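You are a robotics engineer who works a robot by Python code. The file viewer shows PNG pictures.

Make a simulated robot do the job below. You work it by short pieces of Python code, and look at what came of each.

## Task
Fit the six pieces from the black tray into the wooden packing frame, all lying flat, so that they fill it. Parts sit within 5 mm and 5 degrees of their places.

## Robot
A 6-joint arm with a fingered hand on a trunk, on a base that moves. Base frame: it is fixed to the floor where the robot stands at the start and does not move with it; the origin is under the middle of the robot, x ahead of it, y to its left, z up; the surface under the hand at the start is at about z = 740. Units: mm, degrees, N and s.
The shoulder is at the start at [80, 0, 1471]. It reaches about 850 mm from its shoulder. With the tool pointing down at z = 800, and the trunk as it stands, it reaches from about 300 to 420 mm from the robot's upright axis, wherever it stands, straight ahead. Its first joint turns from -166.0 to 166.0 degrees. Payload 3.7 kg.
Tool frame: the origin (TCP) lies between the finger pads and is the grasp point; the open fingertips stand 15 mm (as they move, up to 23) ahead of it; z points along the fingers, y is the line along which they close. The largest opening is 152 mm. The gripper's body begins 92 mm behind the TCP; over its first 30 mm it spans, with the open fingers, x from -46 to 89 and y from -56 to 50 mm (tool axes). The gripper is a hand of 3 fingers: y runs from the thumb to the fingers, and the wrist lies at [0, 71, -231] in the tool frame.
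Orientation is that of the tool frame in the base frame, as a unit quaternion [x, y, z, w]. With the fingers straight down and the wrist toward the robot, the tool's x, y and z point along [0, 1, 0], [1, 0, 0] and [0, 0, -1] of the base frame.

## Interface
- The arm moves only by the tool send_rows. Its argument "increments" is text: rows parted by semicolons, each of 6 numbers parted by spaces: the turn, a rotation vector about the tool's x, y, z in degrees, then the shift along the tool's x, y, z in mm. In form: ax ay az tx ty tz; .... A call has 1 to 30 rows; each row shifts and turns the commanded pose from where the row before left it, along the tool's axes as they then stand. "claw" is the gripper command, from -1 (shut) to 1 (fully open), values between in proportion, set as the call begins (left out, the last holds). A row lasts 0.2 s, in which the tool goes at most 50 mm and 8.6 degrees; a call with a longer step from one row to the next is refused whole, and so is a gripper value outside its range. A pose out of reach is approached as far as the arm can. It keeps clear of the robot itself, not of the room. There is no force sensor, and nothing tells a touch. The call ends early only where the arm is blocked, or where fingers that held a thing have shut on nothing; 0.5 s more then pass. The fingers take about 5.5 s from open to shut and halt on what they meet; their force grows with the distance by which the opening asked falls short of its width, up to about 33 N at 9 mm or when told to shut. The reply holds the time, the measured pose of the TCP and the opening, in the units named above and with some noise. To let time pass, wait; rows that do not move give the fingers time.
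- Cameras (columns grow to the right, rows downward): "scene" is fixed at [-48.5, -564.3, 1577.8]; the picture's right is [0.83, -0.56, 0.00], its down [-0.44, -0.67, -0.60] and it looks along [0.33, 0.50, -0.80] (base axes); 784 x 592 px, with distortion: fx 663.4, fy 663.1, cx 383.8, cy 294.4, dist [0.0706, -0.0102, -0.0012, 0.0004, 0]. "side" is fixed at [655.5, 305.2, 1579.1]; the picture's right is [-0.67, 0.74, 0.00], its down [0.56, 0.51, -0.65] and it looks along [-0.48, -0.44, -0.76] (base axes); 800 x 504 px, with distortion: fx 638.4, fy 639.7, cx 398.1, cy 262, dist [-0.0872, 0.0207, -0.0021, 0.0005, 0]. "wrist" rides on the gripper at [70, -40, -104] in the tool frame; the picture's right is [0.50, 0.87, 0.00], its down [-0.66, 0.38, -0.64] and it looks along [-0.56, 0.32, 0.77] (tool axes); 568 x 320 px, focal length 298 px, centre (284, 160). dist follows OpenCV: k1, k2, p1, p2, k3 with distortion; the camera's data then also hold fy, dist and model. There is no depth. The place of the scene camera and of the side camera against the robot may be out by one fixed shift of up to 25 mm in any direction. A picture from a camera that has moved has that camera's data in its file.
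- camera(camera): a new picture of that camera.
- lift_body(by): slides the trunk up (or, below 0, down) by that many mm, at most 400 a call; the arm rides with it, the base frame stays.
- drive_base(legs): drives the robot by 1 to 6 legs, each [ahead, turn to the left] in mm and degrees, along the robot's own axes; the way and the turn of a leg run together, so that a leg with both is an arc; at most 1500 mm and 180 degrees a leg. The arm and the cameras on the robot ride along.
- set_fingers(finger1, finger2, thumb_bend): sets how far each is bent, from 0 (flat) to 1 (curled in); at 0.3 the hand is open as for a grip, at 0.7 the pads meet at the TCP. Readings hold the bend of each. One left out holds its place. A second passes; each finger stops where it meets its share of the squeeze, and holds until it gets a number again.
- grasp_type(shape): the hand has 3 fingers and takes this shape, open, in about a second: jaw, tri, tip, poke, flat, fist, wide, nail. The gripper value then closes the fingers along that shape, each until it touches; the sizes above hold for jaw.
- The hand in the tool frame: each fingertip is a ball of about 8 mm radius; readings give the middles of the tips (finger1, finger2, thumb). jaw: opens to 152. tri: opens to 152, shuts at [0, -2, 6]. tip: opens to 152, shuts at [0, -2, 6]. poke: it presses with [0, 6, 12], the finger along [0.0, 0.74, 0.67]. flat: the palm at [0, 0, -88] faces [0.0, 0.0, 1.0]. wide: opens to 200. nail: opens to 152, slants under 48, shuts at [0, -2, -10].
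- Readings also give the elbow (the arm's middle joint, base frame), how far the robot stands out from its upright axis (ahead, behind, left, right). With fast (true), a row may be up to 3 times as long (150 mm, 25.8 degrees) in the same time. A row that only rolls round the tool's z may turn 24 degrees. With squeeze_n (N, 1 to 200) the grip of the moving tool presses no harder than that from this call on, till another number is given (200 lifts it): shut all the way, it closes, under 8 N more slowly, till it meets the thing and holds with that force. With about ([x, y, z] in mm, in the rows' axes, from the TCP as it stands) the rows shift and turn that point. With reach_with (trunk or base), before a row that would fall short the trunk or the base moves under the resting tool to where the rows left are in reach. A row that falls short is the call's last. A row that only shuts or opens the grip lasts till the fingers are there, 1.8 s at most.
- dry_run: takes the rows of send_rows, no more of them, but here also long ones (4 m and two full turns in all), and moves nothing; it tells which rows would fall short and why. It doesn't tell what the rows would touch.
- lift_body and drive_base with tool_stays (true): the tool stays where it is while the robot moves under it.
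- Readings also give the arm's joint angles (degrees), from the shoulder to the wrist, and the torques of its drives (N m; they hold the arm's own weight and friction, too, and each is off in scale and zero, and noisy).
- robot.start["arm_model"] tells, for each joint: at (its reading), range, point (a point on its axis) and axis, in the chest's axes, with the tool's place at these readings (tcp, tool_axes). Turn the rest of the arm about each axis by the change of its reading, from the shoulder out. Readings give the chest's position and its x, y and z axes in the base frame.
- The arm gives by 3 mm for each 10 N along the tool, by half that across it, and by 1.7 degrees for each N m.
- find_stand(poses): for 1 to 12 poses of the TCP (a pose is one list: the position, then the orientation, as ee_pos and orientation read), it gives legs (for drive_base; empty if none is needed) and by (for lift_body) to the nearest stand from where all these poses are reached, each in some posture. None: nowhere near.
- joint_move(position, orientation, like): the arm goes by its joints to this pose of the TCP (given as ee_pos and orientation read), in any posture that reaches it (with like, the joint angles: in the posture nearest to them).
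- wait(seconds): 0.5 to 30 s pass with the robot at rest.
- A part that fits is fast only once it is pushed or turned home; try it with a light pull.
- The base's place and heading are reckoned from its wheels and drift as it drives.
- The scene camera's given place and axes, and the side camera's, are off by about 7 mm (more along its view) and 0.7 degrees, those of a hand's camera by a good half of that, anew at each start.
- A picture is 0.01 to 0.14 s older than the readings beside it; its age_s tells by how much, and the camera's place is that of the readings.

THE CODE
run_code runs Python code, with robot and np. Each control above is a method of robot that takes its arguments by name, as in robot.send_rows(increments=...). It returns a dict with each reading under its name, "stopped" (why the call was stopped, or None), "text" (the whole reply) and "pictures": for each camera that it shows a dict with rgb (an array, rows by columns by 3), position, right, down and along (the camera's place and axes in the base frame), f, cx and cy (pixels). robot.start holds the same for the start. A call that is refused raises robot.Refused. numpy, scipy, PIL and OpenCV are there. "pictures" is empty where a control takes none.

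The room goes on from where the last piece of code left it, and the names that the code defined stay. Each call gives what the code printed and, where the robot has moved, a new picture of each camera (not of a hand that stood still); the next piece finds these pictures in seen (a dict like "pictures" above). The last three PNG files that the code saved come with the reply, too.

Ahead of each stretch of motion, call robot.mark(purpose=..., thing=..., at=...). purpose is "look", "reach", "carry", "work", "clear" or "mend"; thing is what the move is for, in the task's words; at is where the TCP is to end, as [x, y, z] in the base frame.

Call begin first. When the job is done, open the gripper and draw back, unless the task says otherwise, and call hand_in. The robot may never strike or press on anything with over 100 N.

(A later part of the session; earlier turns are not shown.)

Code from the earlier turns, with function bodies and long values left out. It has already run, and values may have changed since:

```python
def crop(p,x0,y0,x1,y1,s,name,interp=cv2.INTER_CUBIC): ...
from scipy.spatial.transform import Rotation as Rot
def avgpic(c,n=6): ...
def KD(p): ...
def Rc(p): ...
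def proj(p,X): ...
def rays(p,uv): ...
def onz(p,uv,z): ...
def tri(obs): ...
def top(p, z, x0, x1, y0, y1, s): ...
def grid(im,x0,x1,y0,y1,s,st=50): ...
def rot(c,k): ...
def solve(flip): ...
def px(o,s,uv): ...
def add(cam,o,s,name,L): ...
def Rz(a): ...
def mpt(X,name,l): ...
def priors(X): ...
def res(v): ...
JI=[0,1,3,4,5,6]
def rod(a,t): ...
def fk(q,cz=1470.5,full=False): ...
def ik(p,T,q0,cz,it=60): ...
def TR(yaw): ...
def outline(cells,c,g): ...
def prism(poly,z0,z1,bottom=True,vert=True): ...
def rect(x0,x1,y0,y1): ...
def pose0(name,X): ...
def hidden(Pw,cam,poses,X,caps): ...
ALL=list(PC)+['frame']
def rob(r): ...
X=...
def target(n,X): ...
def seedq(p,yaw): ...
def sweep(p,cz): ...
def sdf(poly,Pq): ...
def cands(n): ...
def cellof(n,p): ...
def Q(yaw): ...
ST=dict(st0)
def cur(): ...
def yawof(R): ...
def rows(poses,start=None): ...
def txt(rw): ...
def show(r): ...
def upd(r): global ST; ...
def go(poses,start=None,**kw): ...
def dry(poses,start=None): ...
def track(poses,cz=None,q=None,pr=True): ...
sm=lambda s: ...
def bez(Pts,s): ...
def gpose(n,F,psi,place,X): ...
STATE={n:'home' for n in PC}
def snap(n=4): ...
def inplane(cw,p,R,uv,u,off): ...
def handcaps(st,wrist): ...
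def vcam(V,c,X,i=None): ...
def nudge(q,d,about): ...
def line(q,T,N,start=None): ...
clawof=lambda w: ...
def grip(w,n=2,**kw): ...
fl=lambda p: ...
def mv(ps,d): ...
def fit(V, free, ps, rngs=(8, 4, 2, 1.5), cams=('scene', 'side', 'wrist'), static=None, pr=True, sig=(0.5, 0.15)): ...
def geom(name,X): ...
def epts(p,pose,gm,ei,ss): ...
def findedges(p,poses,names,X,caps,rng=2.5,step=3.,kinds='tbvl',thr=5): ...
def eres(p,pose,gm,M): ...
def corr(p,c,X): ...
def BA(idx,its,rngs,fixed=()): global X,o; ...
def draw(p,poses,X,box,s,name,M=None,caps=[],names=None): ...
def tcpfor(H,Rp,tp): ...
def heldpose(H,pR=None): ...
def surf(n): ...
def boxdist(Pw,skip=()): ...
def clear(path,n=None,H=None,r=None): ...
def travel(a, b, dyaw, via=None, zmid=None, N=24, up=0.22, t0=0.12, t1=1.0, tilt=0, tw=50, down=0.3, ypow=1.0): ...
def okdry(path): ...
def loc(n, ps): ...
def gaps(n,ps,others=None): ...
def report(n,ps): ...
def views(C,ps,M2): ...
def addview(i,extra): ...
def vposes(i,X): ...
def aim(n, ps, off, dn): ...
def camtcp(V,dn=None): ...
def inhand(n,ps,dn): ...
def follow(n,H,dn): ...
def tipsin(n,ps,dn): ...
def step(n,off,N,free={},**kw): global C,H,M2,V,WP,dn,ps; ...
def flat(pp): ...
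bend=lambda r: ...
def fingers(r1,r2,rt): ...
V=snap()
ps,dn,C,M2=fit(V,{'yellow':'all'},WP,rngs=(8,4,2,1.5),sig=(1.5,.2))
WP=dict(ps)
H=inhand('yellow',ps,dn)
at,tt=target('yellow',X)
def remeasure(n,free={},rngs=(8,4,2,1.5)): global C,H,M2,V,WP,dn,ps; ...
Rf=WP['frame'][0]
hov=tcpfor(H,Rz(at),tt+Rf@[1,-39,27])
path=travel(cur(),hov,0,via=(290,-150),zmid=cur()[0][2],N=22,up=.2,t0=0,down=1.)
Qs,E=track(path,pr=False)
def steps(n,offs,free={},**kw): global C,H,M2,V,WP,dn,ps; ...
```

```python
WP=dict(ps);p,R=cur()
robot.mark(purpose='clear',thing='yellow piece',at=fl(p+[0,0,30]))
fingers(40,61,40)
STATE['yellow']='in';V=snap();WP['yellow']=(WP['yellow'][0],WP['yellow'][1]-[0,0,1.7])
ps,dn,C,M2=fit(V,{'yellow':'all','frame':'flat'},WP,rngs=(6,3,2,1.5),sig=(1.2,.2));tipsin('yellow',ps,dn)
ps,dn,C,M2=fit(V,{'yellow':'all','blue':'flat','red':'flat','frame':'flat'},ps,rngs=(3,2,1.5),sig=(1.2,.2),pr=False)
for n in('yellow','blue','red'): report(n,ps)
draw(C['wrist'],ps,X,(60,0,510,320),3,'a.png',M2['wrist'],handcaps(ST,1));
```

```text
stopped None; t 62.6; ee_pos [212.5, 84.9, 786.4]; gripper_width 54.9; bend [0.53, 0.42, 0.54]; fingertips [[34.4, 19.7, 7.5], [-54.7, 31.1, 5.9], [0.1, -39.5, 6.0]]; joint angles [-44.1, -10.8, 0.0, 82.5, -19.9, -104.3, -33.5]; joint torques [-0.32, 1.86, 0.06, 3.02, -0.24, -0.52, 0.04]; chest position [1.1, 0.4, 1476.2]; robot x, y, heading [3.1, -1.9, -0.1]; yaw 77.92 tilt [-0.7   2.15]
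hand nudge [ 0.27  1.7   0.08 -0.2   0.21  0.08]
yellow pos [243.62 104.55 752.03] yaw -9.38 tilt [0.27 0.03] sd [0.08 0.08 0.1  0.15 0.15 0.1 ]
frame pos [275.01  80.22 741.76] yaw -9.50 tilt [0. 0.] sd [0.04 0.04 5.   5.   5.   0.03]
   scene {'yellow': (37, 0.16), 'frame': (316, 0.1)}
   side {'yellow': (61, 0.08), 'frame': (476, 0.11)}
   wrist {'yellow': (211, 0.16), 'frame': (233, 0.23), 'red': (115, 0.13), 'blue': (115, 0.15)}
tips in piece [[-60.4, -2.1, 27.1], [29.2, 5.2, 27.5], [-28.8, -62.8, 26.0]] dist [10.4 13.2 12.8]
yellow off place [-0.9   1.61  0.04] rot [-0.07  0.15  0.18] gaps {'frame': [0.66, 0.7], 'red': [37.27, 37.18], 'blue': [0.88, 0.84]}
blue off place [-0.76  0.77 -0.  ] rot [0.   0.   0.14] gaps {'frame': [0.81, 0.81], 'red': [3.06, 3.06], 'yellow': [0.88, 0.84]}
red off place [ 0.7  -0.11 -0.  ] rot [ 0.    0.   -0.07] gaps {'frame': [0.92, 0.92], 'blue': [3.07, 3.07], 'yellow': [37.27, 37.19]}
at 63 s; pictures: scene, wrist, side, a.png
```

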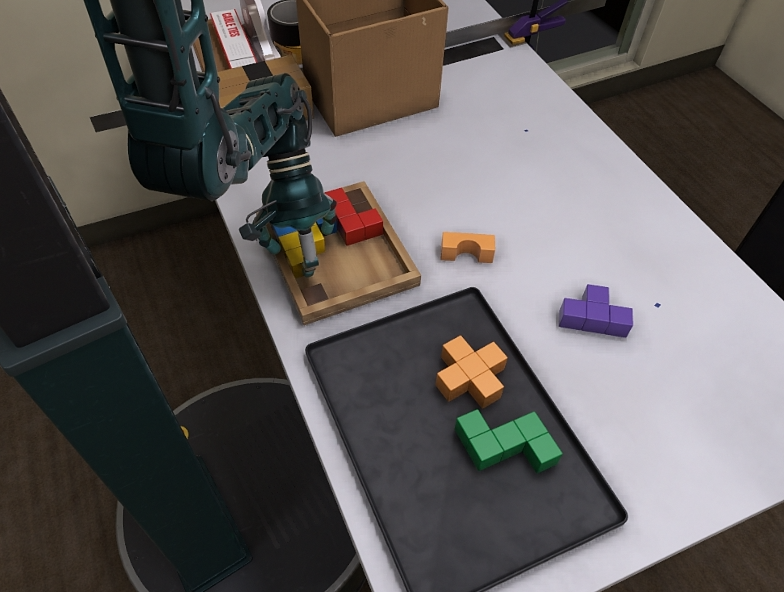

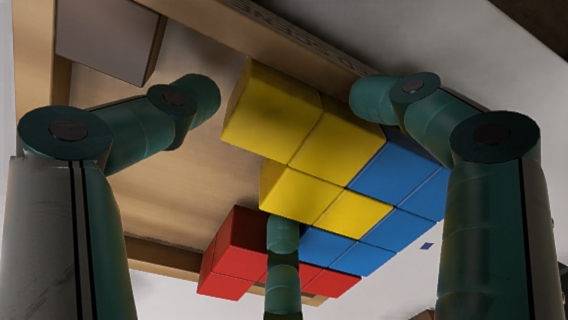

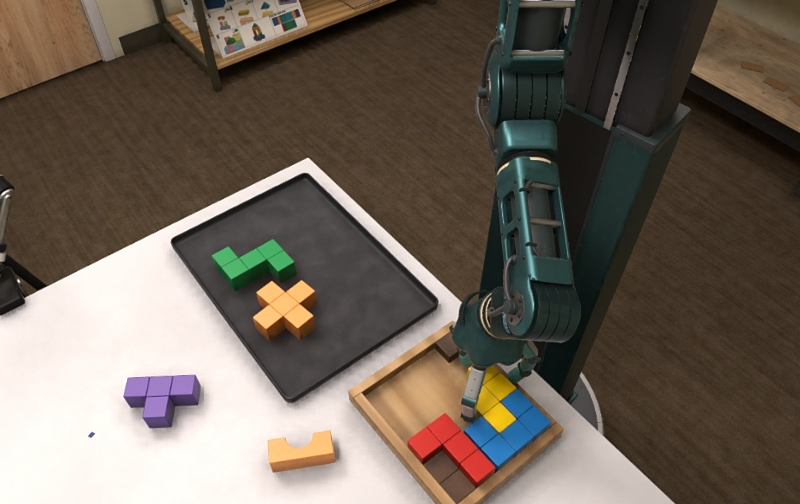

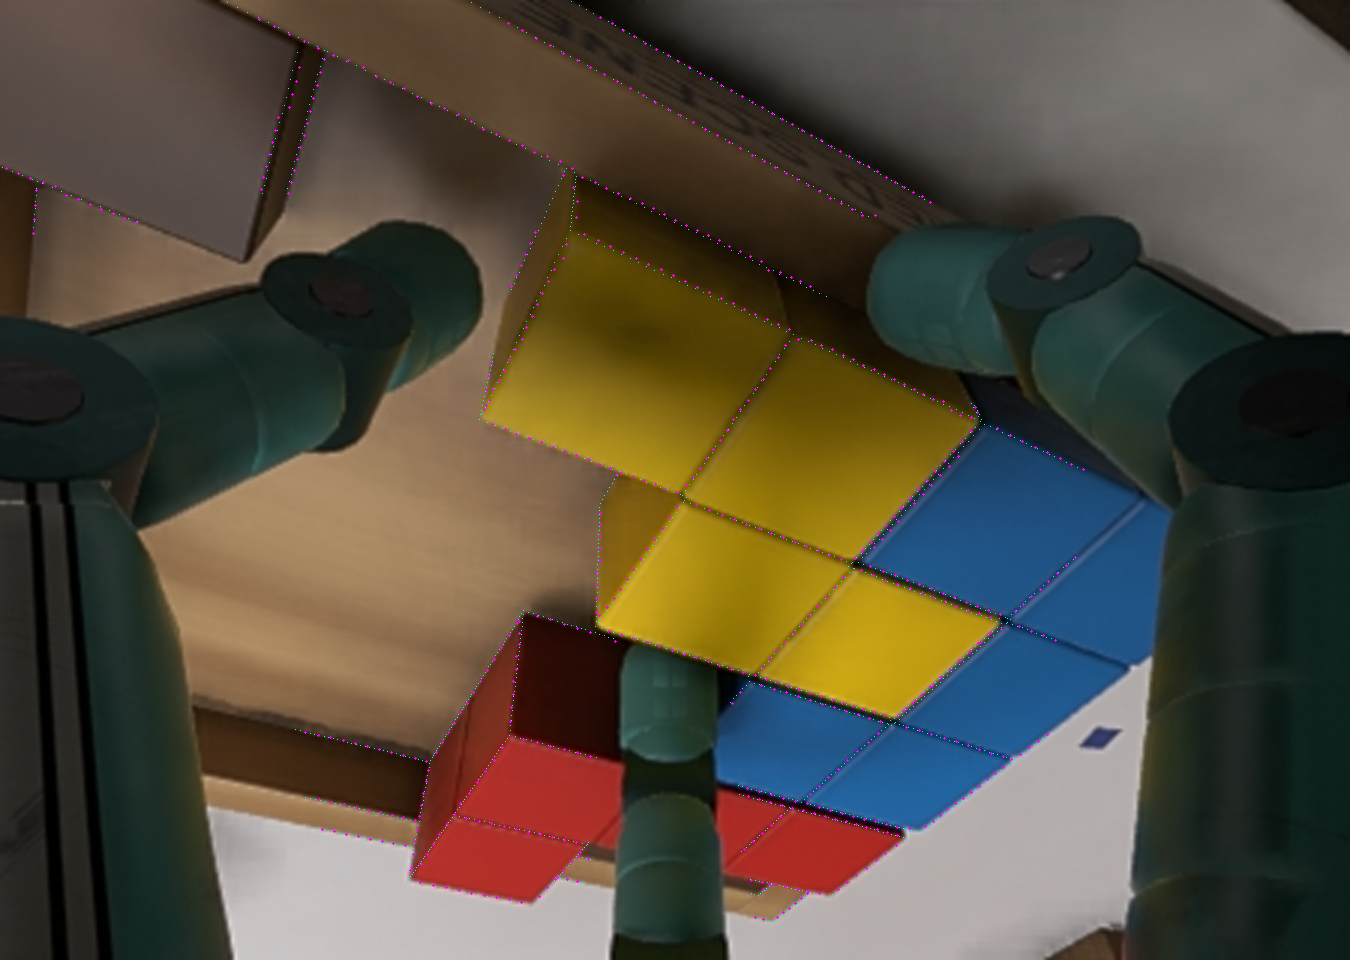

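```python
WP=dict(ps)
for n in('yellow',): WP[n]=flat(ps[n])
FP=(0,10);pg,yg=gpose('purple',FP,90,0,X);print(pg,yg)
def czr(p,T,q0):
    ok=[]
    for cz in range(1475,1200,-10):
        q,e=ik(np.array(p,float),T,q0,cz)
        if e<.3 and q[3]>22 and q[5]>-109 and q[1]>-19: ok.append(cz)
    return (max(ok),min(ok)) if ok else None
q0=[10,20,0,60,-38,-90,-75]
for p_,y_ in(([420,-125,850],65),([440,-145,860],60),([450,-155,880],60),([460,-165,890],58),([*pg[:2],774],yg),([*pg[:2],804],yg),([*pg[:2],880],yg),([*pg[:2],900],yg),([450,-160,850],58),([420,-130,850],62),([296,0,810],80.5),([222,25,826],95.5),([275,66,826],95.5)):
    print(p_,y_,czr(p_,TR(y_),q0))
```

```text
[ 541.7793531  -247.73847009  781.76126094] 45.639323694816504
[420, -125, 850] 65 (1475, 1395)
[440, -145, 860] 60 (1475, 1395)
[450, -155, 880] 60 (1475, 1405)
[460, -165, 890] 58 (1475, 1415)
[np.float64(541.7793530982119), np.float64(-247.73847009490174), 774] 45.639323694816504 (1255, 1215)
[np.float64(541.7793530982119), np.float64(-247.73847009490174), 804] 45.639323694816504 (1285, 1245)
[np.float64(541.7793530982119), np.float64(-247.73847009490174), 880] 45.639323694816504 (1365, 1315)
[np.float64(541.7793530982119), np.float64(-247.73847009490174), 900] 45.639323694816504 (1385, 1335)
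[450, -160, 850] 58 (1475, 1385)
[420, -130, 850] 62 (1475, 1395)
[296, 0, 810] 80.5 (1475, 1405)
[222, 25, 826] 95.5 None
[275, 66, 826] 95.5 (1475, 1435)
at 63 s; pictures: none, as the robot has not moved
```

```python
p,R=cur();go(line(p+[-.5,0,22],R,4))
a=cur();b=(np.array([pg[0],pg[1],1022.]),TR(yg));N=20
path=travel(a,b,-32,N=N,t0=0)
for k in range(N):
    u=(k+1)/N;path[k][0][2]=a[0][2]+8*sm(u*6)+(b[0][2]-a[0][2]-8)*sm(u)**2.0
Qs,E=track(path,pr=False);print(Qs[::2][:,JI].round(),E.max(),Qs[:,5].min());clear(path)
```

```text
stopped None; t 63.8; ee_pos [211.6, 84.1, 807.0]; gripper_width 55.7; bend [0.53, 0.42, 0.53]; fingertips [[34.6, 19.6, 6.1], [-54.7, 31.1, 5.9], [0.4, -41.4, 5.5]]; joint angles [-44.2, -12.4, 0.0, 89.2, -20.4, -109.0, -35.2]; joint torques [-0.34, 1.24, 0.03, 3.42, -0.31, -0.57, -0.02]; chest position [1.1, 0.4, 1476.2]; robot x, y, heading [3.1, -1.9, -0.1]; yaw 77.81 tilt [-0.68  2.26]
[[ -43.  -12.   89.  -21. -109.  -36.]
 [ -36.  -12.   91.  -23. -109.  -41.]
 [ -24.  -10.   90.  -28. -106.  -50.]
 [ -11.   -6.   88.  -32. -104.  -59.]
 [  -0.    2.   85.  -35. -104.  -67.]
 [   8.   11.   80.  -37. -105.  -73.]
 [  14.   21.   72.  -38. -106.  -76.]
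 [  17.   32.   63.  -39. -107.  -77.]
 [  20.   42.   51.  -38. -106.  -75.]
 [  21.   49.   42.  -38. -105.  -73.]] 0.047714392358925675 -109.07008380956012
clearance 13y 15y 17r 19y 27y 41f 48f 62f 71f 84f 106f 124o 141p 157p 174p 192p 209p 222p 230p 233p
at 64 s; pictures: scene, wrist, side
```

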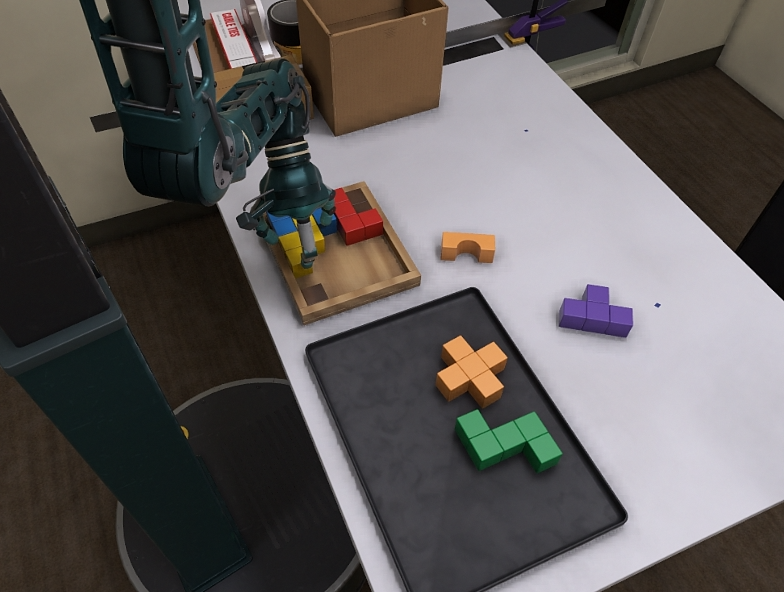

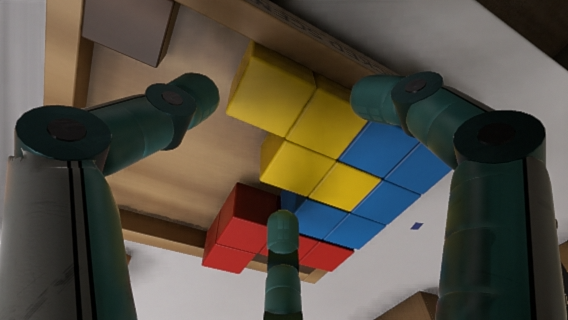

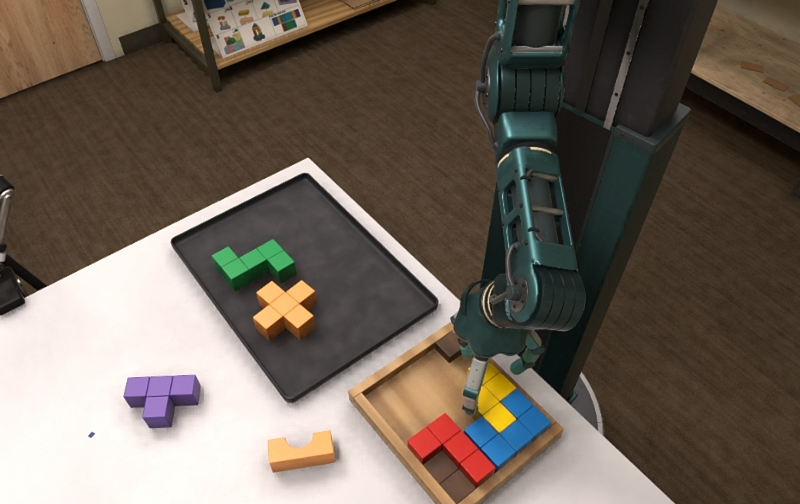

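```python
if okdry(path):
    robot.mark(purpose='reach',thing='purple piece',at=fl([pg[0],pg[1],774]))
    go(path,claw=clawof(70))
    V=snap();ps,dn,C,M2=fit(V,{n:'flat' for n in ALL},WP,rngs=(3,2,1.5),sig=(1.2,.2));tipsin('purple',ps,dn)
    for n in('yellow','blue','red'): report(n,ps)
    if np.linalg.norm(ps['purple'][1]-WP['purple'][1])<2 and len(M2['wrist'].get('purple',[]))+len(M2['scene'].get('purple',[]))>80:
        upd(robot.lift_body(by=-219));WP=dict(ps)
        V=snap();ps,dn,C,M2=fit(V,{'purple':'flat'},WP,sig=(1.5,.2));tipsin('purple',ps,dn)
        draw(C['wrist'],ps,X,(60,0,510,320),3,'a.png',M2['wrist'],handcaps(ST,1))
```

```text
every row is in reach
stopped None; t 68.2; ee_pos [539.5, -246.3, 1025.5]; gripper_width 69.6; bend [0.52, 0.51, 0.52]; fingertips [[37.1, 22.4, 5.7], [-38.2, 22.0, 5.5], [0.3, -42.7, 6.1]]; joint angles [20.9, 49.6, 0.0, 42.6, -38.2, -106.5, -72.8]; joint torques [0.03, 15.83, -0.09, 3.5, -0.44, -0.13, 0.1]; chest position [1.1, 0.2, 1476.2]; robot x, y, heading [3.1, -1.9, -0.1]; yaw 45.33 tilt [ 0.08 -0.41]
hand nudge [ 0.12 -0.13  0.29 -0.05  0.01 -0.  ]
orange pos [ 316.13 -229.62  745.47] yaw -0.78 tilt [0. 0.] sd [0.07 0.07 5.   5.   5.   0.11]
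green pos [ 290.   -339.72  745.47] yaw -8.43 tilt [0. 0.] sd [0.07 0.06 5.   5.   5.   0.1 ]
red pos [317.69 124.77 751.84] yaw -99.66 tilt [0. 0.] sd [0.08 0.08 5.   5.   5.   0.13]
blue pos [254.92 170.61 751.84] yaw 170.62 tilt [0. 0.] sd [0.09 0.08 5.   5.   5.   0.13]
yellow pos [243.8  104.44 751.84] yaw -9.31 tilt [0. 0.] sd [0.08 0.1  5.   5.   5.   0.14]
purple pos [ 534.74 -254.89  741.76] yaw -44.34 tilt [0. 0.] sd [0.08 0.08 5.   5.   5.   0.13]
frame pos [275.    80.23 741.76] yaw -9.51 tilt [0. 0.] sd [0.03 0.04 5.   5.   5.   0.03]
   scene {'orange': (162, 0.11), 'green': (185, 0.08), 'red': (96, 0.18), 'blue': (97, 0.16), 'yellow': (91, 0.11), 'purple': (128, 0.16), 'frame': (371, 0.11)}
   side {'orange': (136, 0.07), 'green': (123, 0.05), 'red': (114, 0.08), 'blue': (129, 0.11), 'yellow': (111, 0.07), 'purple': (139, 0.19), 'frame': (545, 0.11)}
   wrist {'purple': (53, 0.16)}
tips in piece [[-38.0, 32.8, 277.9], [37.3, 32.0, 278.5], [-1.5, -32.5, 277.9]] dist [16.8 16.  16.5]
yellow off place [-0.74  1.71 -0.  ] rot [0.   0.   0.21] gaps {'frame': [0.81, 0.81], 'red': [37.03, 37.03], 'blue': [0.74, 0.74]}
blue off place [-0.7   0.73 -0.  ] rot [0.   0.   0.13] gaps {'frame': [0.87, 0.87], 'red': [2.98, 2.98], 'yellow': [0.74, 0.74]}
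red off place [ 0.7  -0.07 -0.  ] rot [ 0.    0.   -0.15] gaps {'frame': [0.95, 0.95], 'blue': [3.0, 3.0], 'yellow': [37.04, 37.04]}
stopped None; t 71.2; ee_pos [540.6, -245.9, 808.3]; gripper_width 69.6; bend [0.52, 0.51, 0.52]; fingertips [[37.1, 22.4, 5.7], [-38.2, 22.0, 5.5], [0.3, -42.7, 6.1]]; joint angles [20.9, 49.6, 0.0, 43.0, -38.2, -106.7, -72.9]; joint torques [-0.2, 15.46, 0.08, 3.54, -0.43, -0.13, 0.08]; chest position [1.3, -0.2, 1256.2]; robot x, y, heading [3.1, -1.9, -0.1]; yaw 45.48 tilt [ 0.08 -0.4 ]
hand nudge [ 1.39 -0.28 -0.07 -0.07 -0.15 -0.03]
purple pos [ 534.74 -254.78  741.76] yaw -44.29 tilt [0. 0.] sd [0.09 0.1  5.   5.   5.   0.13]
   scene {'purple': (99, 0.14)}
   side {'purple': (99, 0.21)}
   wrist {'purple': (213, 0.18)}
tips in piece [[-37.4, 33.1, 60.2], [37.9, 32.3, 61.2], [-0.9, -32.2, 60.3]] dist [17.1 16.3 16.2]
at 71 s; pictures: scene, wrist, side, a.png
```

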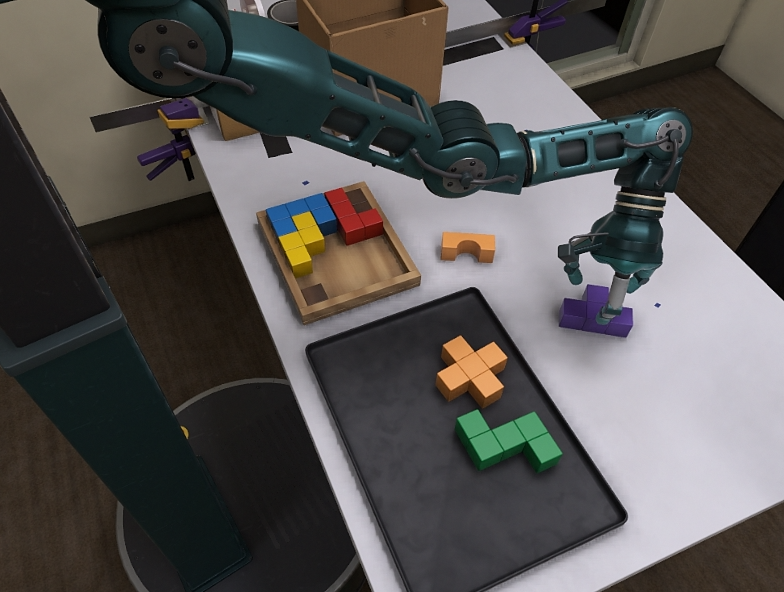

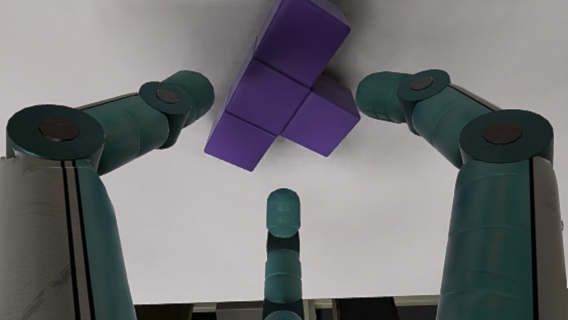

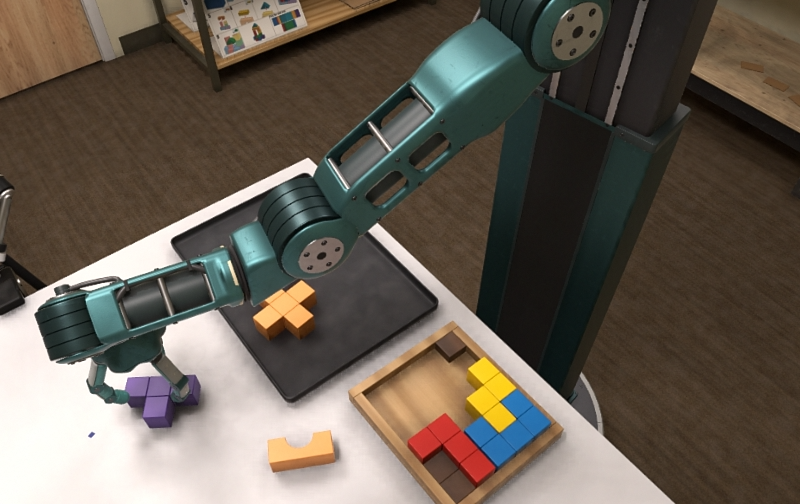

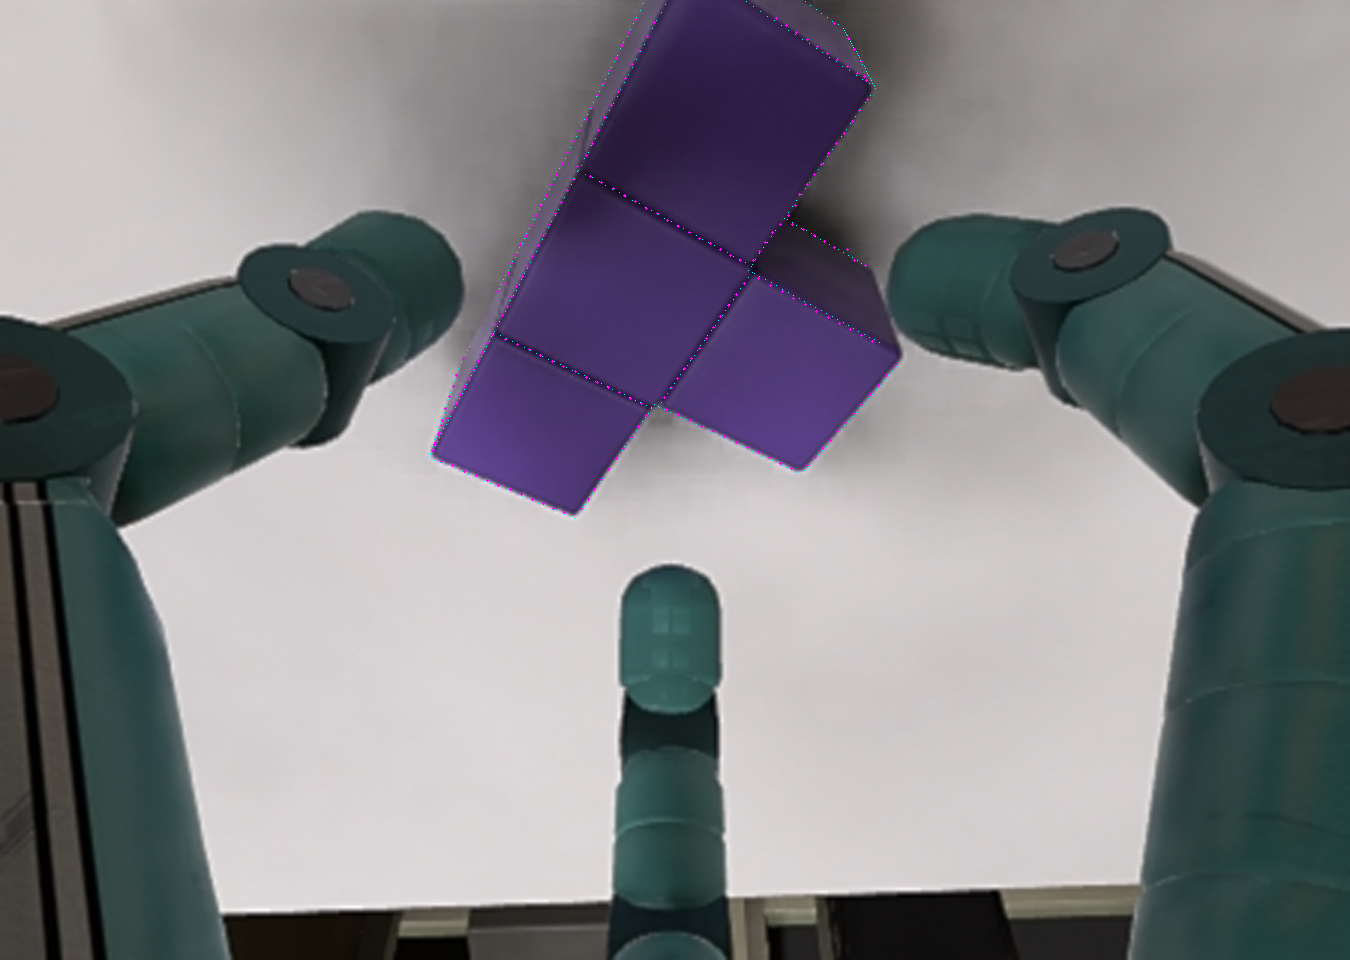

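```python
WP=dict(ps);p,R=cur()
path=line(p+[0,0,-34.3],TR(yg),5);Qs,E=track(path,pr=False);print(Qs[-1].round(),E.max())
if okdry(path):
    go(path);fingers(20.5,20.5,28.5)
    V=snap();ps,dn,C,M2=fit(V,{'purple':'all'},WP,rngs=(8,4,2,1.5),sig=(1.5,.2));tipsin('purple',ps,dn)
    draw(C['wrist'],ps,X,(60,0,510,320),3,'a.png',M2['wrist'],handcaps(ST,1))
```

```text
[ 21.  52.   0.  29. -37. -98. -67.] 0.034171647322733485
every row is in reach
stopped None; t 72.6; ee_pos [540.9, -247.6, 772.9]; gripper_width 69.6; bend [0.52, 0.51, 0.52]; fingertips [[37.1, 22.4, 5.7], [-38.2, 22.0, 5.5], [0.3, -42.7, 6.1]]; joint angles [21.1, 52.2, 0.0, 29.6, -36.3, -98.0, -66.5]; joint torques [0.0, 15.78, 0.01, 3.5, -0.5, -0.2, 0.1]; chest position [1.5, -0.2, 1256.3]; robot x, y, heading [3.1, -1.9, -0.1]; yaw 45.44 tilt [0.45 0.19]
stopped None; t 73.8; ee_pos [540.8, -247.4, 772.9]; gripper_width 36.4; bend [0.59, 0.59, 0.59]; fingertips [[23.9, 13.8, 7.1], [-24.7, 14.7, 8.6], [0.5, -30.2, 7.1]]; joint angles [21.1, 52.2, 0.0, 29.7, -36.4, -98.0, -66.6]; joint torques [-0.13, 15.6, 0.02, 3.56, -0.55, -0.26, 0.07]; chest position [1.5, -0.2, 1256.3]; robot x, y, heading [3.1, -1.9, -0.1]; yaw 45.44 tilt [0.26 0.02]
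hand nudge [ 1.73 -1.14  0.45  0.06 -0.03 -0.03]
purple pos [ 535.55 -253.47  741.56] yaw -44.09 tilt [ 0.27 -0.1 ] sd [0.13 0.13 0.21 0.22 0.21 0.16]
   scene {'purple': (78, 0.24)}
   side {'purple': (73, 0.18)}
   wrist {'purple': (217, 0.24)}
tips in piece [[-23.6, 23.1, 23.4], [25.0, 23.6, 22.3], [-0.6, -21.1, 23.3]] dist [7.1 7.6 5.1]
at 74 s; pictures: scene, wrist, side, a.png
```

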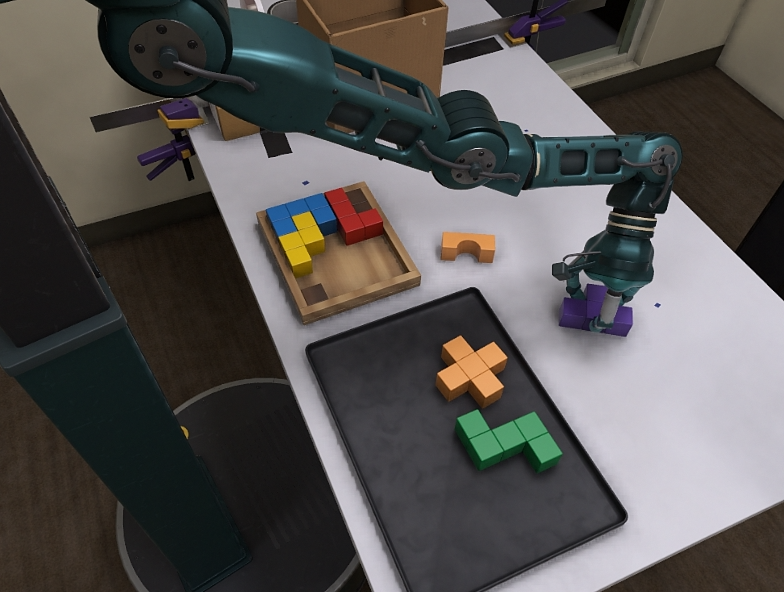

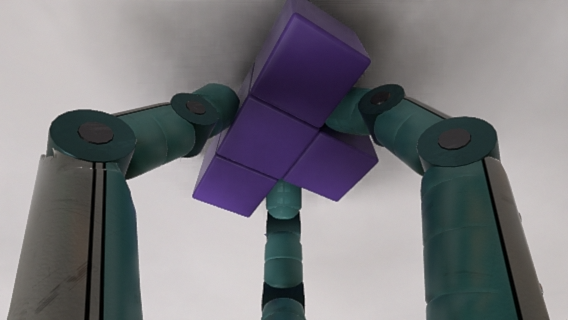

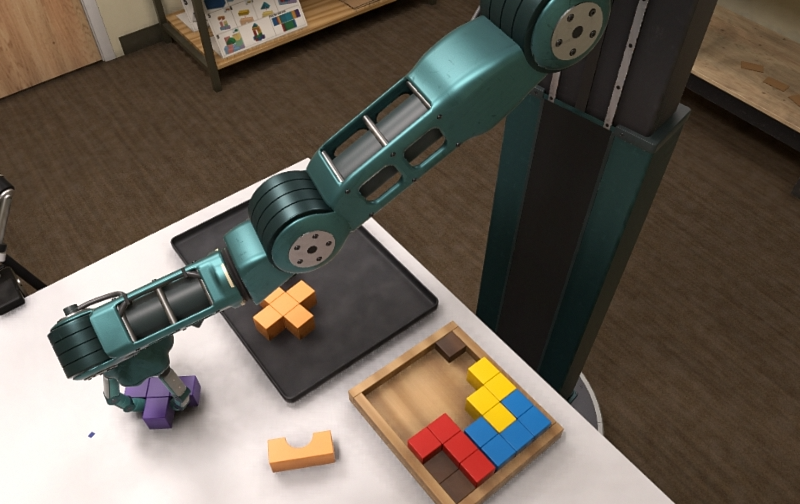

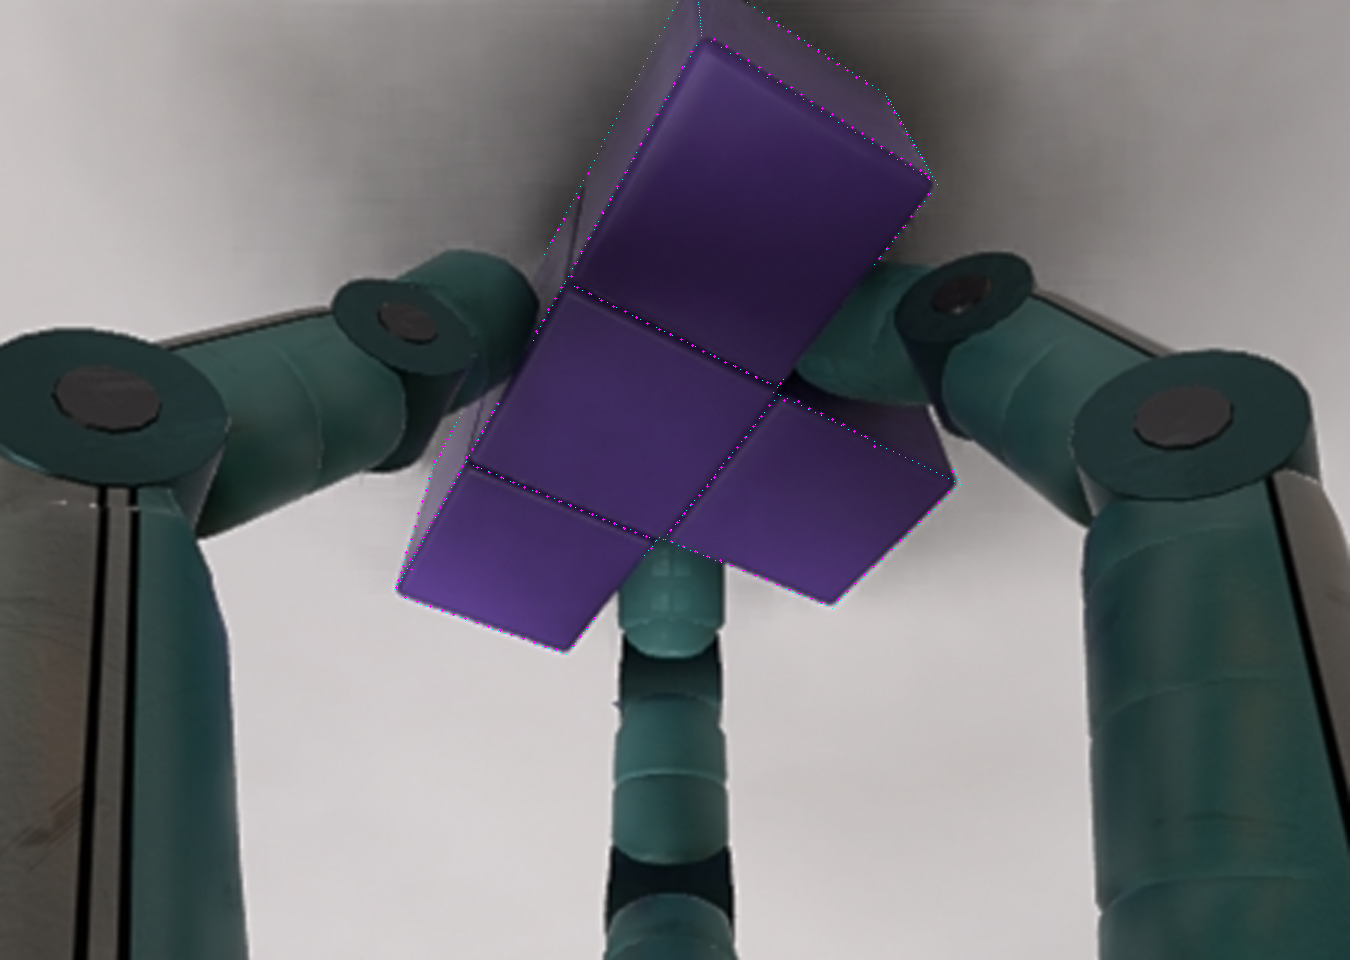

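```python
WP=dict(ps);H=inhand('purple',ps,dn);at,tt=target('purple',X)
robot.mark(purpose='carry',thing='purple piece',at=fl(tcpfor(H,Rz(at),tt)[0]))
upd(robot.lift_body(by=214));STATE['purple']='held';remeasure('purple',{'frame':'flat'})
Rf=WP['frame'][0]
hov=tcpfor(H,Rz(at),tt+Rf@[-1,1,28])
N=20;a=cur();path=travel(a,hov,35,N=N,t0=0)
for k in range(N):
    u=(k+1)/N;path[k][0][2]=hov[0][2]+(a[0][2]-hov[0][2])*(1-sm(u))**1.6+8*np.sin(np.pi*u**2.5)
Qs,E=track(path,pr=False);print(Qs[::2][:,JI].round(),E.max(),Qs[:,5].min());clear(path,'purple',H)
if okdry(path) and Qs[:,5].min()>-111.5 and len(M2['wrist']['purple'])>120:
    go(path);remeasure('purple',{'frame':'flat'},rngs=(6,3,2,1.5));report('purple',ps);views(C,ps,M2)
```

```text
stopped None; t 76.7; ee_pos [540.5, -246.6, 985.0]; gripper_width 36.0; bend [0.59, 0.59, 0.58]; fingertips [[24.3, 14.1, 7.8], [-24.7, 14.7, 8.6], [-0.3, -31.2, 6.6]]; joint angles [21.1, 52.4, 0.0, 29.1, -36.3, -97.7, -66.3]; joint torques [-0.09, 15.96, -0.07, 4.06, -0.63, -0.4, 0.0]; chest position [0.9, 0.6, 1469.9]; robot x, y, heading [3.1, -1.9, -0.1]; yaw 45.44 tilt [0.19 0.17]
hand nudge [ 1.5   0.44 -0.26  0.02 -0.04 -0.04]
purple pos [ 535.34 -253.37  954.99] yaw -44.10 tilt [0.74 0.64] sd [0.08 0.09 0.1  0.15 0.16 0.12]
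frame pos [275.    80.23 741.76] yaw -9.51 tilt [0. 0.] sd [0.03 0.04 5.   5.   5.   0.03]
   scene {'purple': (112, 0.25), 'frame': (373, 0.11)}
   side {'purple': (118, 0.18), 'frame': (545, 0.11)}
   wrist {'purple': (247, 0.18)}
tips in piece [[-24.3, 23.0, 23.3], [24.8, 23.2, 22.6], [0.0, -22.5, 23.5]] dist [7.  7.2 6.5]
slip [-0.29  0.07  0.08] [ 0.99 -0.27  0.05]
[[  21.   51.   31.  -37.  -98.  -67.]
 [  20.   44.   42.  -37. -101.  -71.]
 [  18.   36.   54.  -38. -102.  -74.]
 [  16.   27.   64.  -38. -102.  -76.]
 [  12.   18.   72.  -38. -100.  -76.]
 [   7.    9.   78.  -37.  -99.  -74.]
 [   1.    2.   82.  -37.  -98.  -72.]
 [  -5.   -3.   86.  -36.  -98.  -68.]
 [ -11.   -6.   88.  -35.  -98.  -65.]
 [ -15.   -8.   88.  -35.  -97.  -63.]] 0.0334318505162854 -101.86698595563648
clearance 211o 203o 191o 176o 158o 141o 125o 113o 99o 87f 66f 51f 41f 33f 28f 23f 20f 17f 14f 11f
every row is in reach
stopped None; t 81.2; ee_pos [294.4, -1.4, 811.7]; gripper_width 36.0; bend [0.59, 0.59, 0.58]; fingertips [[24.3, 14.1, 7.8], [-24.7, 14.7, 8.6], [-0.3, -31.2, 6.6]]; joint angles [-15.6, -8.6, 0.0, 87.8, -34.6, -96.7, -63.6]; joint torques [0.13, 3.68, -0.07, 3.51, -0.48, -0.25, 0.04]; chest position [0.8, 0.8, 1470.0]; robot x, y, heading [3.1, -1.9, -0.1]; yaw 80.48 tilt [-0.    1.38]
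hand nudge [ 0.91 -0.1  -0.48 -0.13  0.08  0.04]
purple pos [293.83  -8.71 781.05] yaw -9.16 tilt [ 0.47 -0.02] sd [0.1  0.08 0.15 0.15 0.15 0.09]
frame pos [274.97  80.24 741.76] yaw -9.51 tilt [0. 0.] sd [0.04 0.05 5.   5.   5.   0.03]
   scene {'purple': (68, 0.15), 'frame': (277, 0.19)}
   side {'purple': (72, 0.14), 'frame': (403, 0.1)}
   wrist {'purple': (242, 0.23), 'frame': (115, 0.36), 'red': (39, 0.35), 'blue': (43, 0.2), 'yellow': (116, 0.18)}
tips in piece [[-24.3, 22.9, 23.3], [24.7, 23.2, 22.7], [-0.0, -22.6, 23.5]] dist [6.9 7.2 6.6]
slip [-0.04  0.05  0.04] [-0.02  0.03  0.02]
purple off place [-0.73  0.47 29.21] rot [-0.05  0.46  0.35] gaps {'frame': [1.88, 1.9], 'red': [35.09, 35.06], 'blue': [70.29, 70.26], 'yellow': [51.3, 51.46]}
at 81 s; pictures: scene, wrist, side, a.png, b.png, c.png
```

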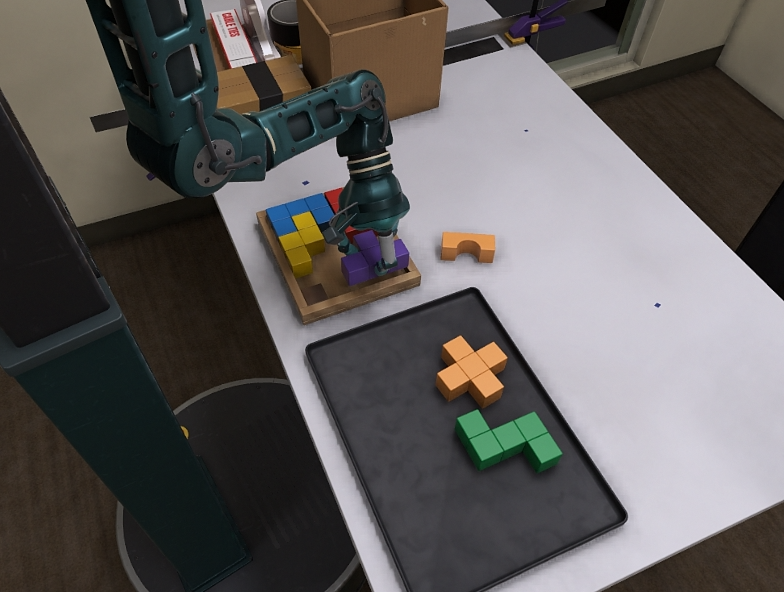

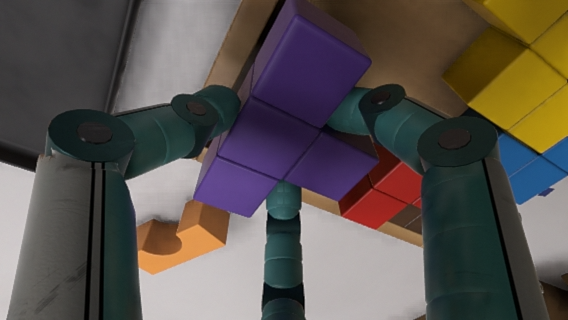

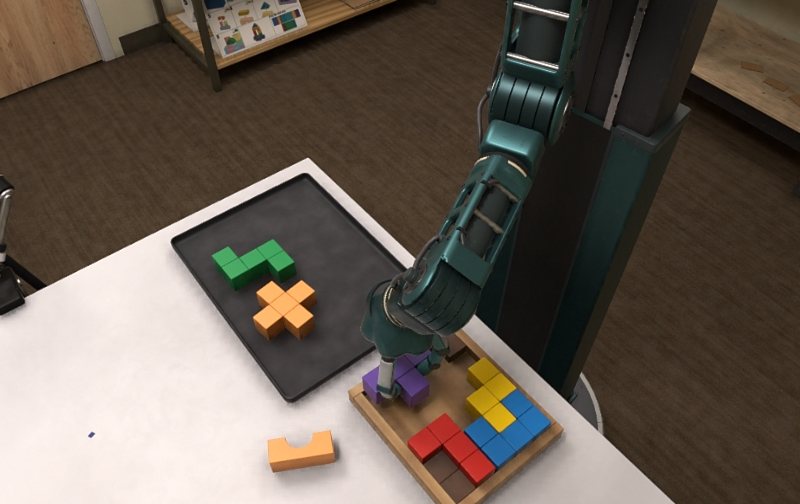

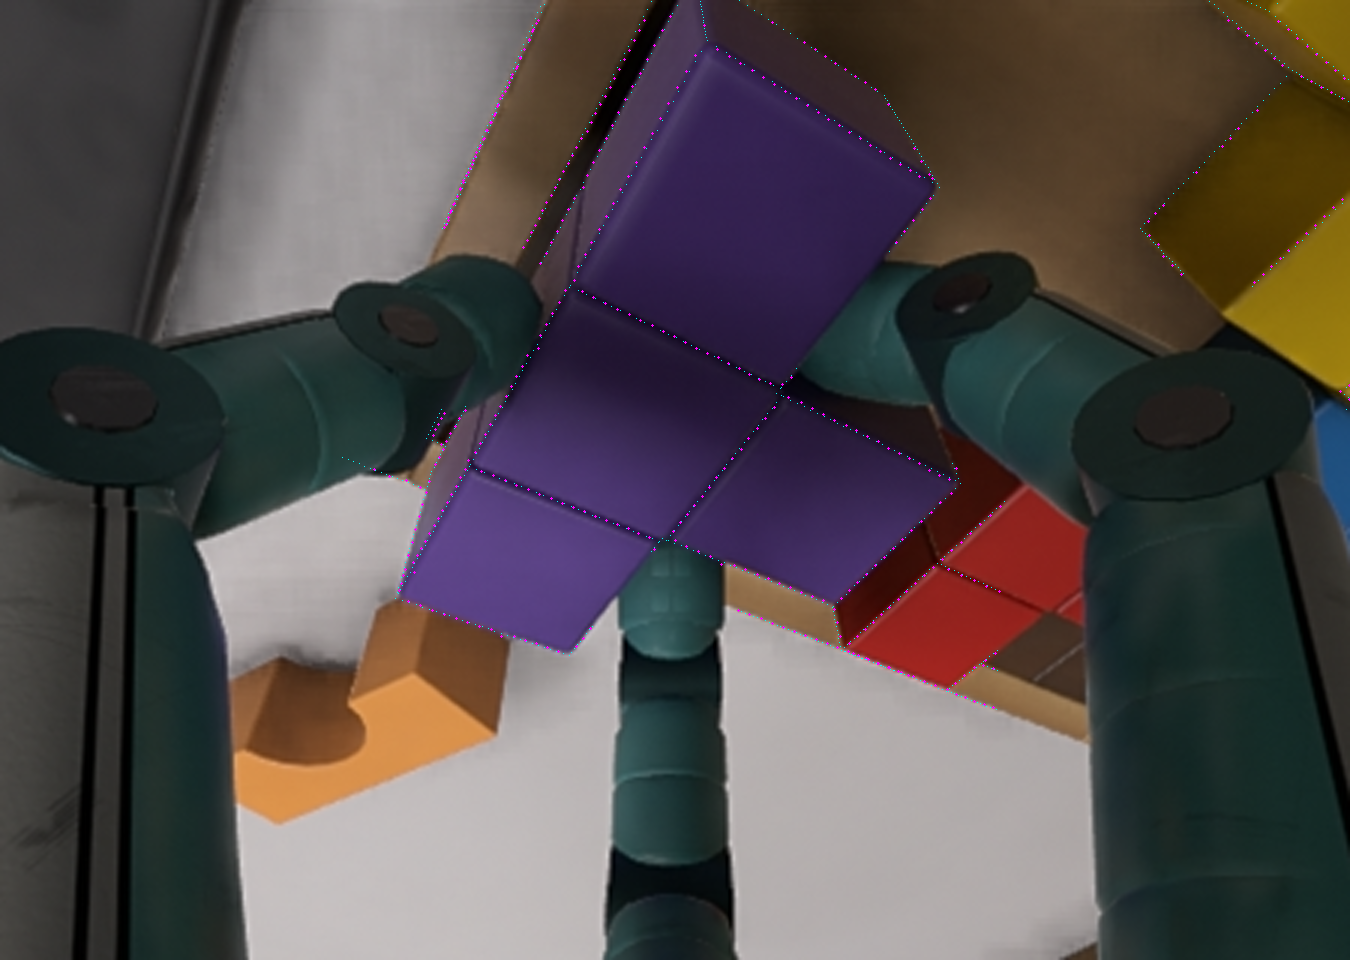

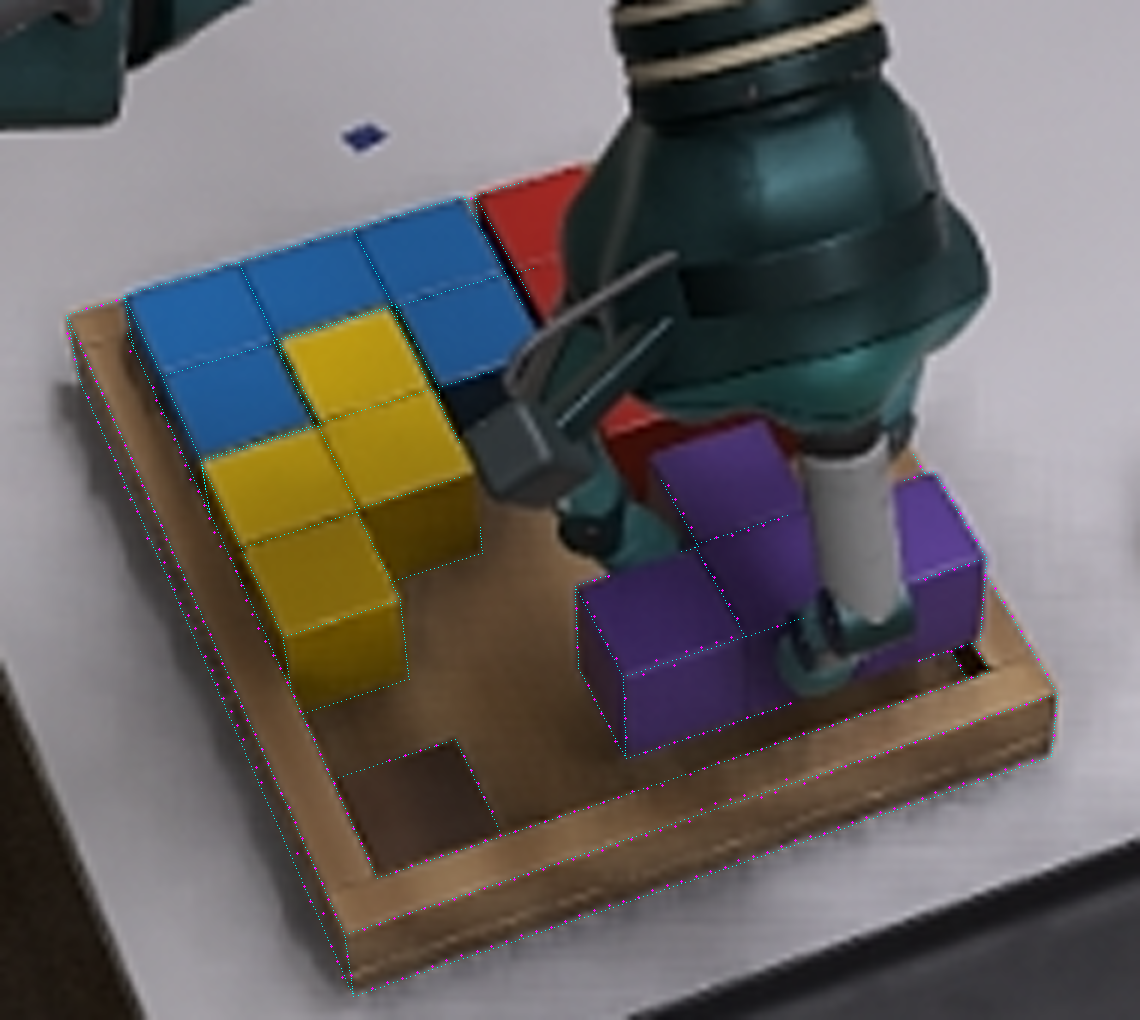

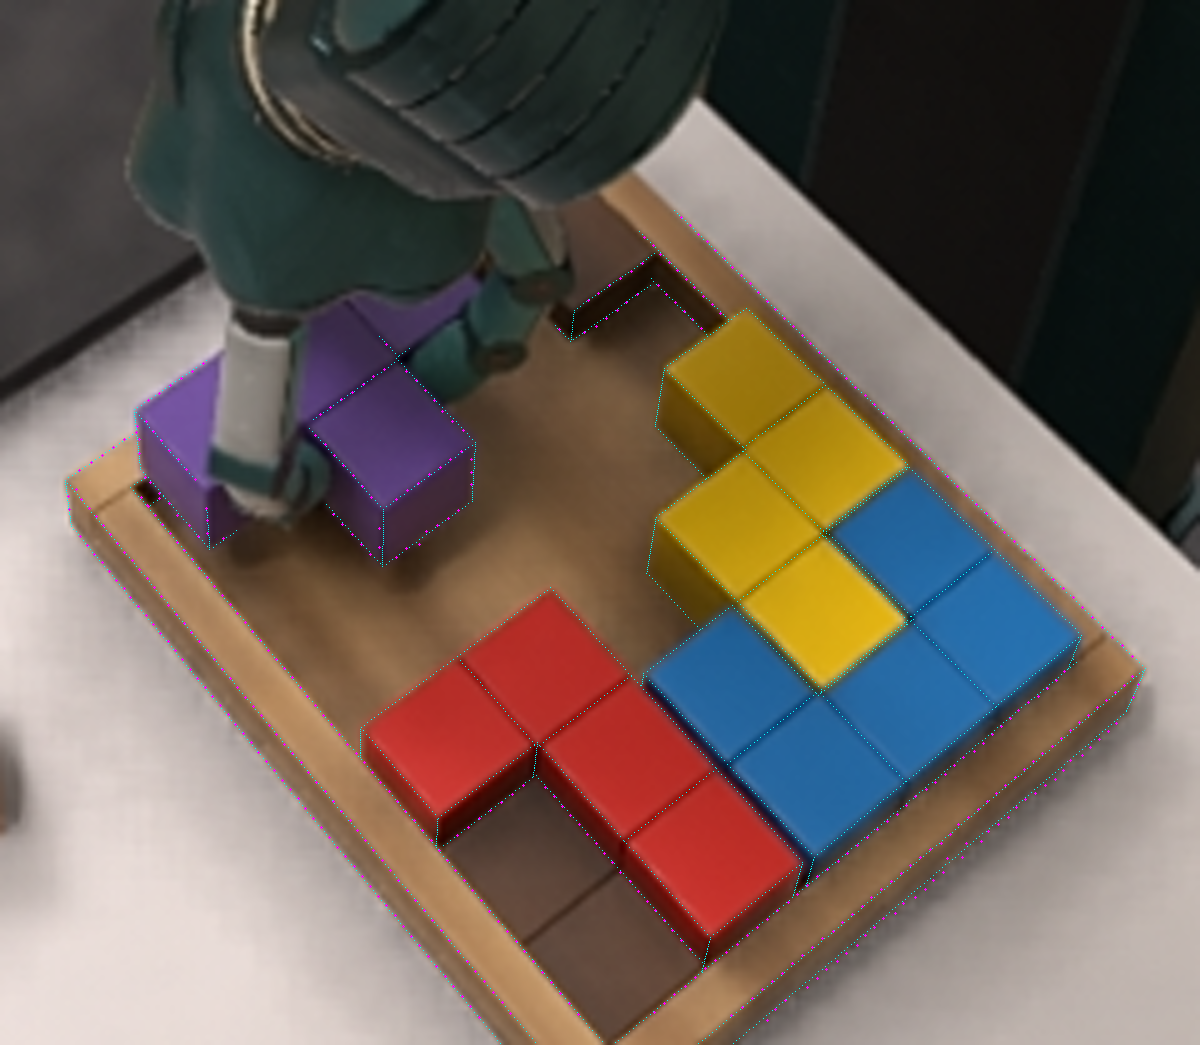

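```python
steps('purple',[(-.7,.45,27),(-.6,.4,22),(-.5,.3,15),(-.4,-.1,9),(-.3,-.5,4.5),(-.3,-.7,2.6)])
```

```text
stopped None; t 82.6; ee_pos [295.1, -2.6, 785.2]; gripper_width 36.0; bend [0.59, 0.59, 0.58]; fingertips [[24.3, 14.1, 7.8], [-24.7, 14.7, 8.6], [-0.3, -31.2, 6.6]]; joint angles [-15.6, -7.2, 0.0, 80.3, -34.5, -91.3, -59.3]; joint torques [-0.32, 3.4, 0.06, 3.56, -0.53, -0.34, 0.08]; chest position [0.8, 0.8, 1470.0]; robot x, y, heading [3.1, -1.9, -0.1]; yaw 80.02 tilt [0.92 1.3 ]
hand nudge [ 2.14  1.51 -0.25 -0.07  0.1   0.05]
purple pos [295.33  -9.61 754.36] yaw -9.61 tilt [-0.36  0.24] sd [0.1  0.08 0.15 0.16 0.15 0.1 ]
frame pos [274.98  80.23 741.76] yaw -9.52 tilt [0. 0.] sd [0.04 0.05 5.   5.   5.   0.03]
   scene {'purple': (51, 0.25), 'frame': (260, 0.19)}
   side {'purple': (60, 0.11), 'frame': (392, 0.11)}
   wrist {'purple': (216, 0.18), 'frame': (144, 0.2), 'red': (55, 0.25), 'blue': (28, 0.2), 'yellow': (88, 0.31)}
tips in piece [[-24.4, 22.8, 23.5], [24.6, 23.1, 22.8], [-0.1, -22.7, 23.6]] dist [6.8 7.1 6.7]
purple off place [ 0.9  -0.14  2.52] rot [-0.18 -0.4  -0.09] gaps {'frame': [0.69, 0.81], 'red': [35.84, 35.74], 'blue': [70.86, 70.75], 'yellow': [52.82, 52.59]}
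slip [-0.08  0.01  0.1 ] [ 0.16 -0.08  0.05]
at 83 s; pictures: scene, wrist, side
```

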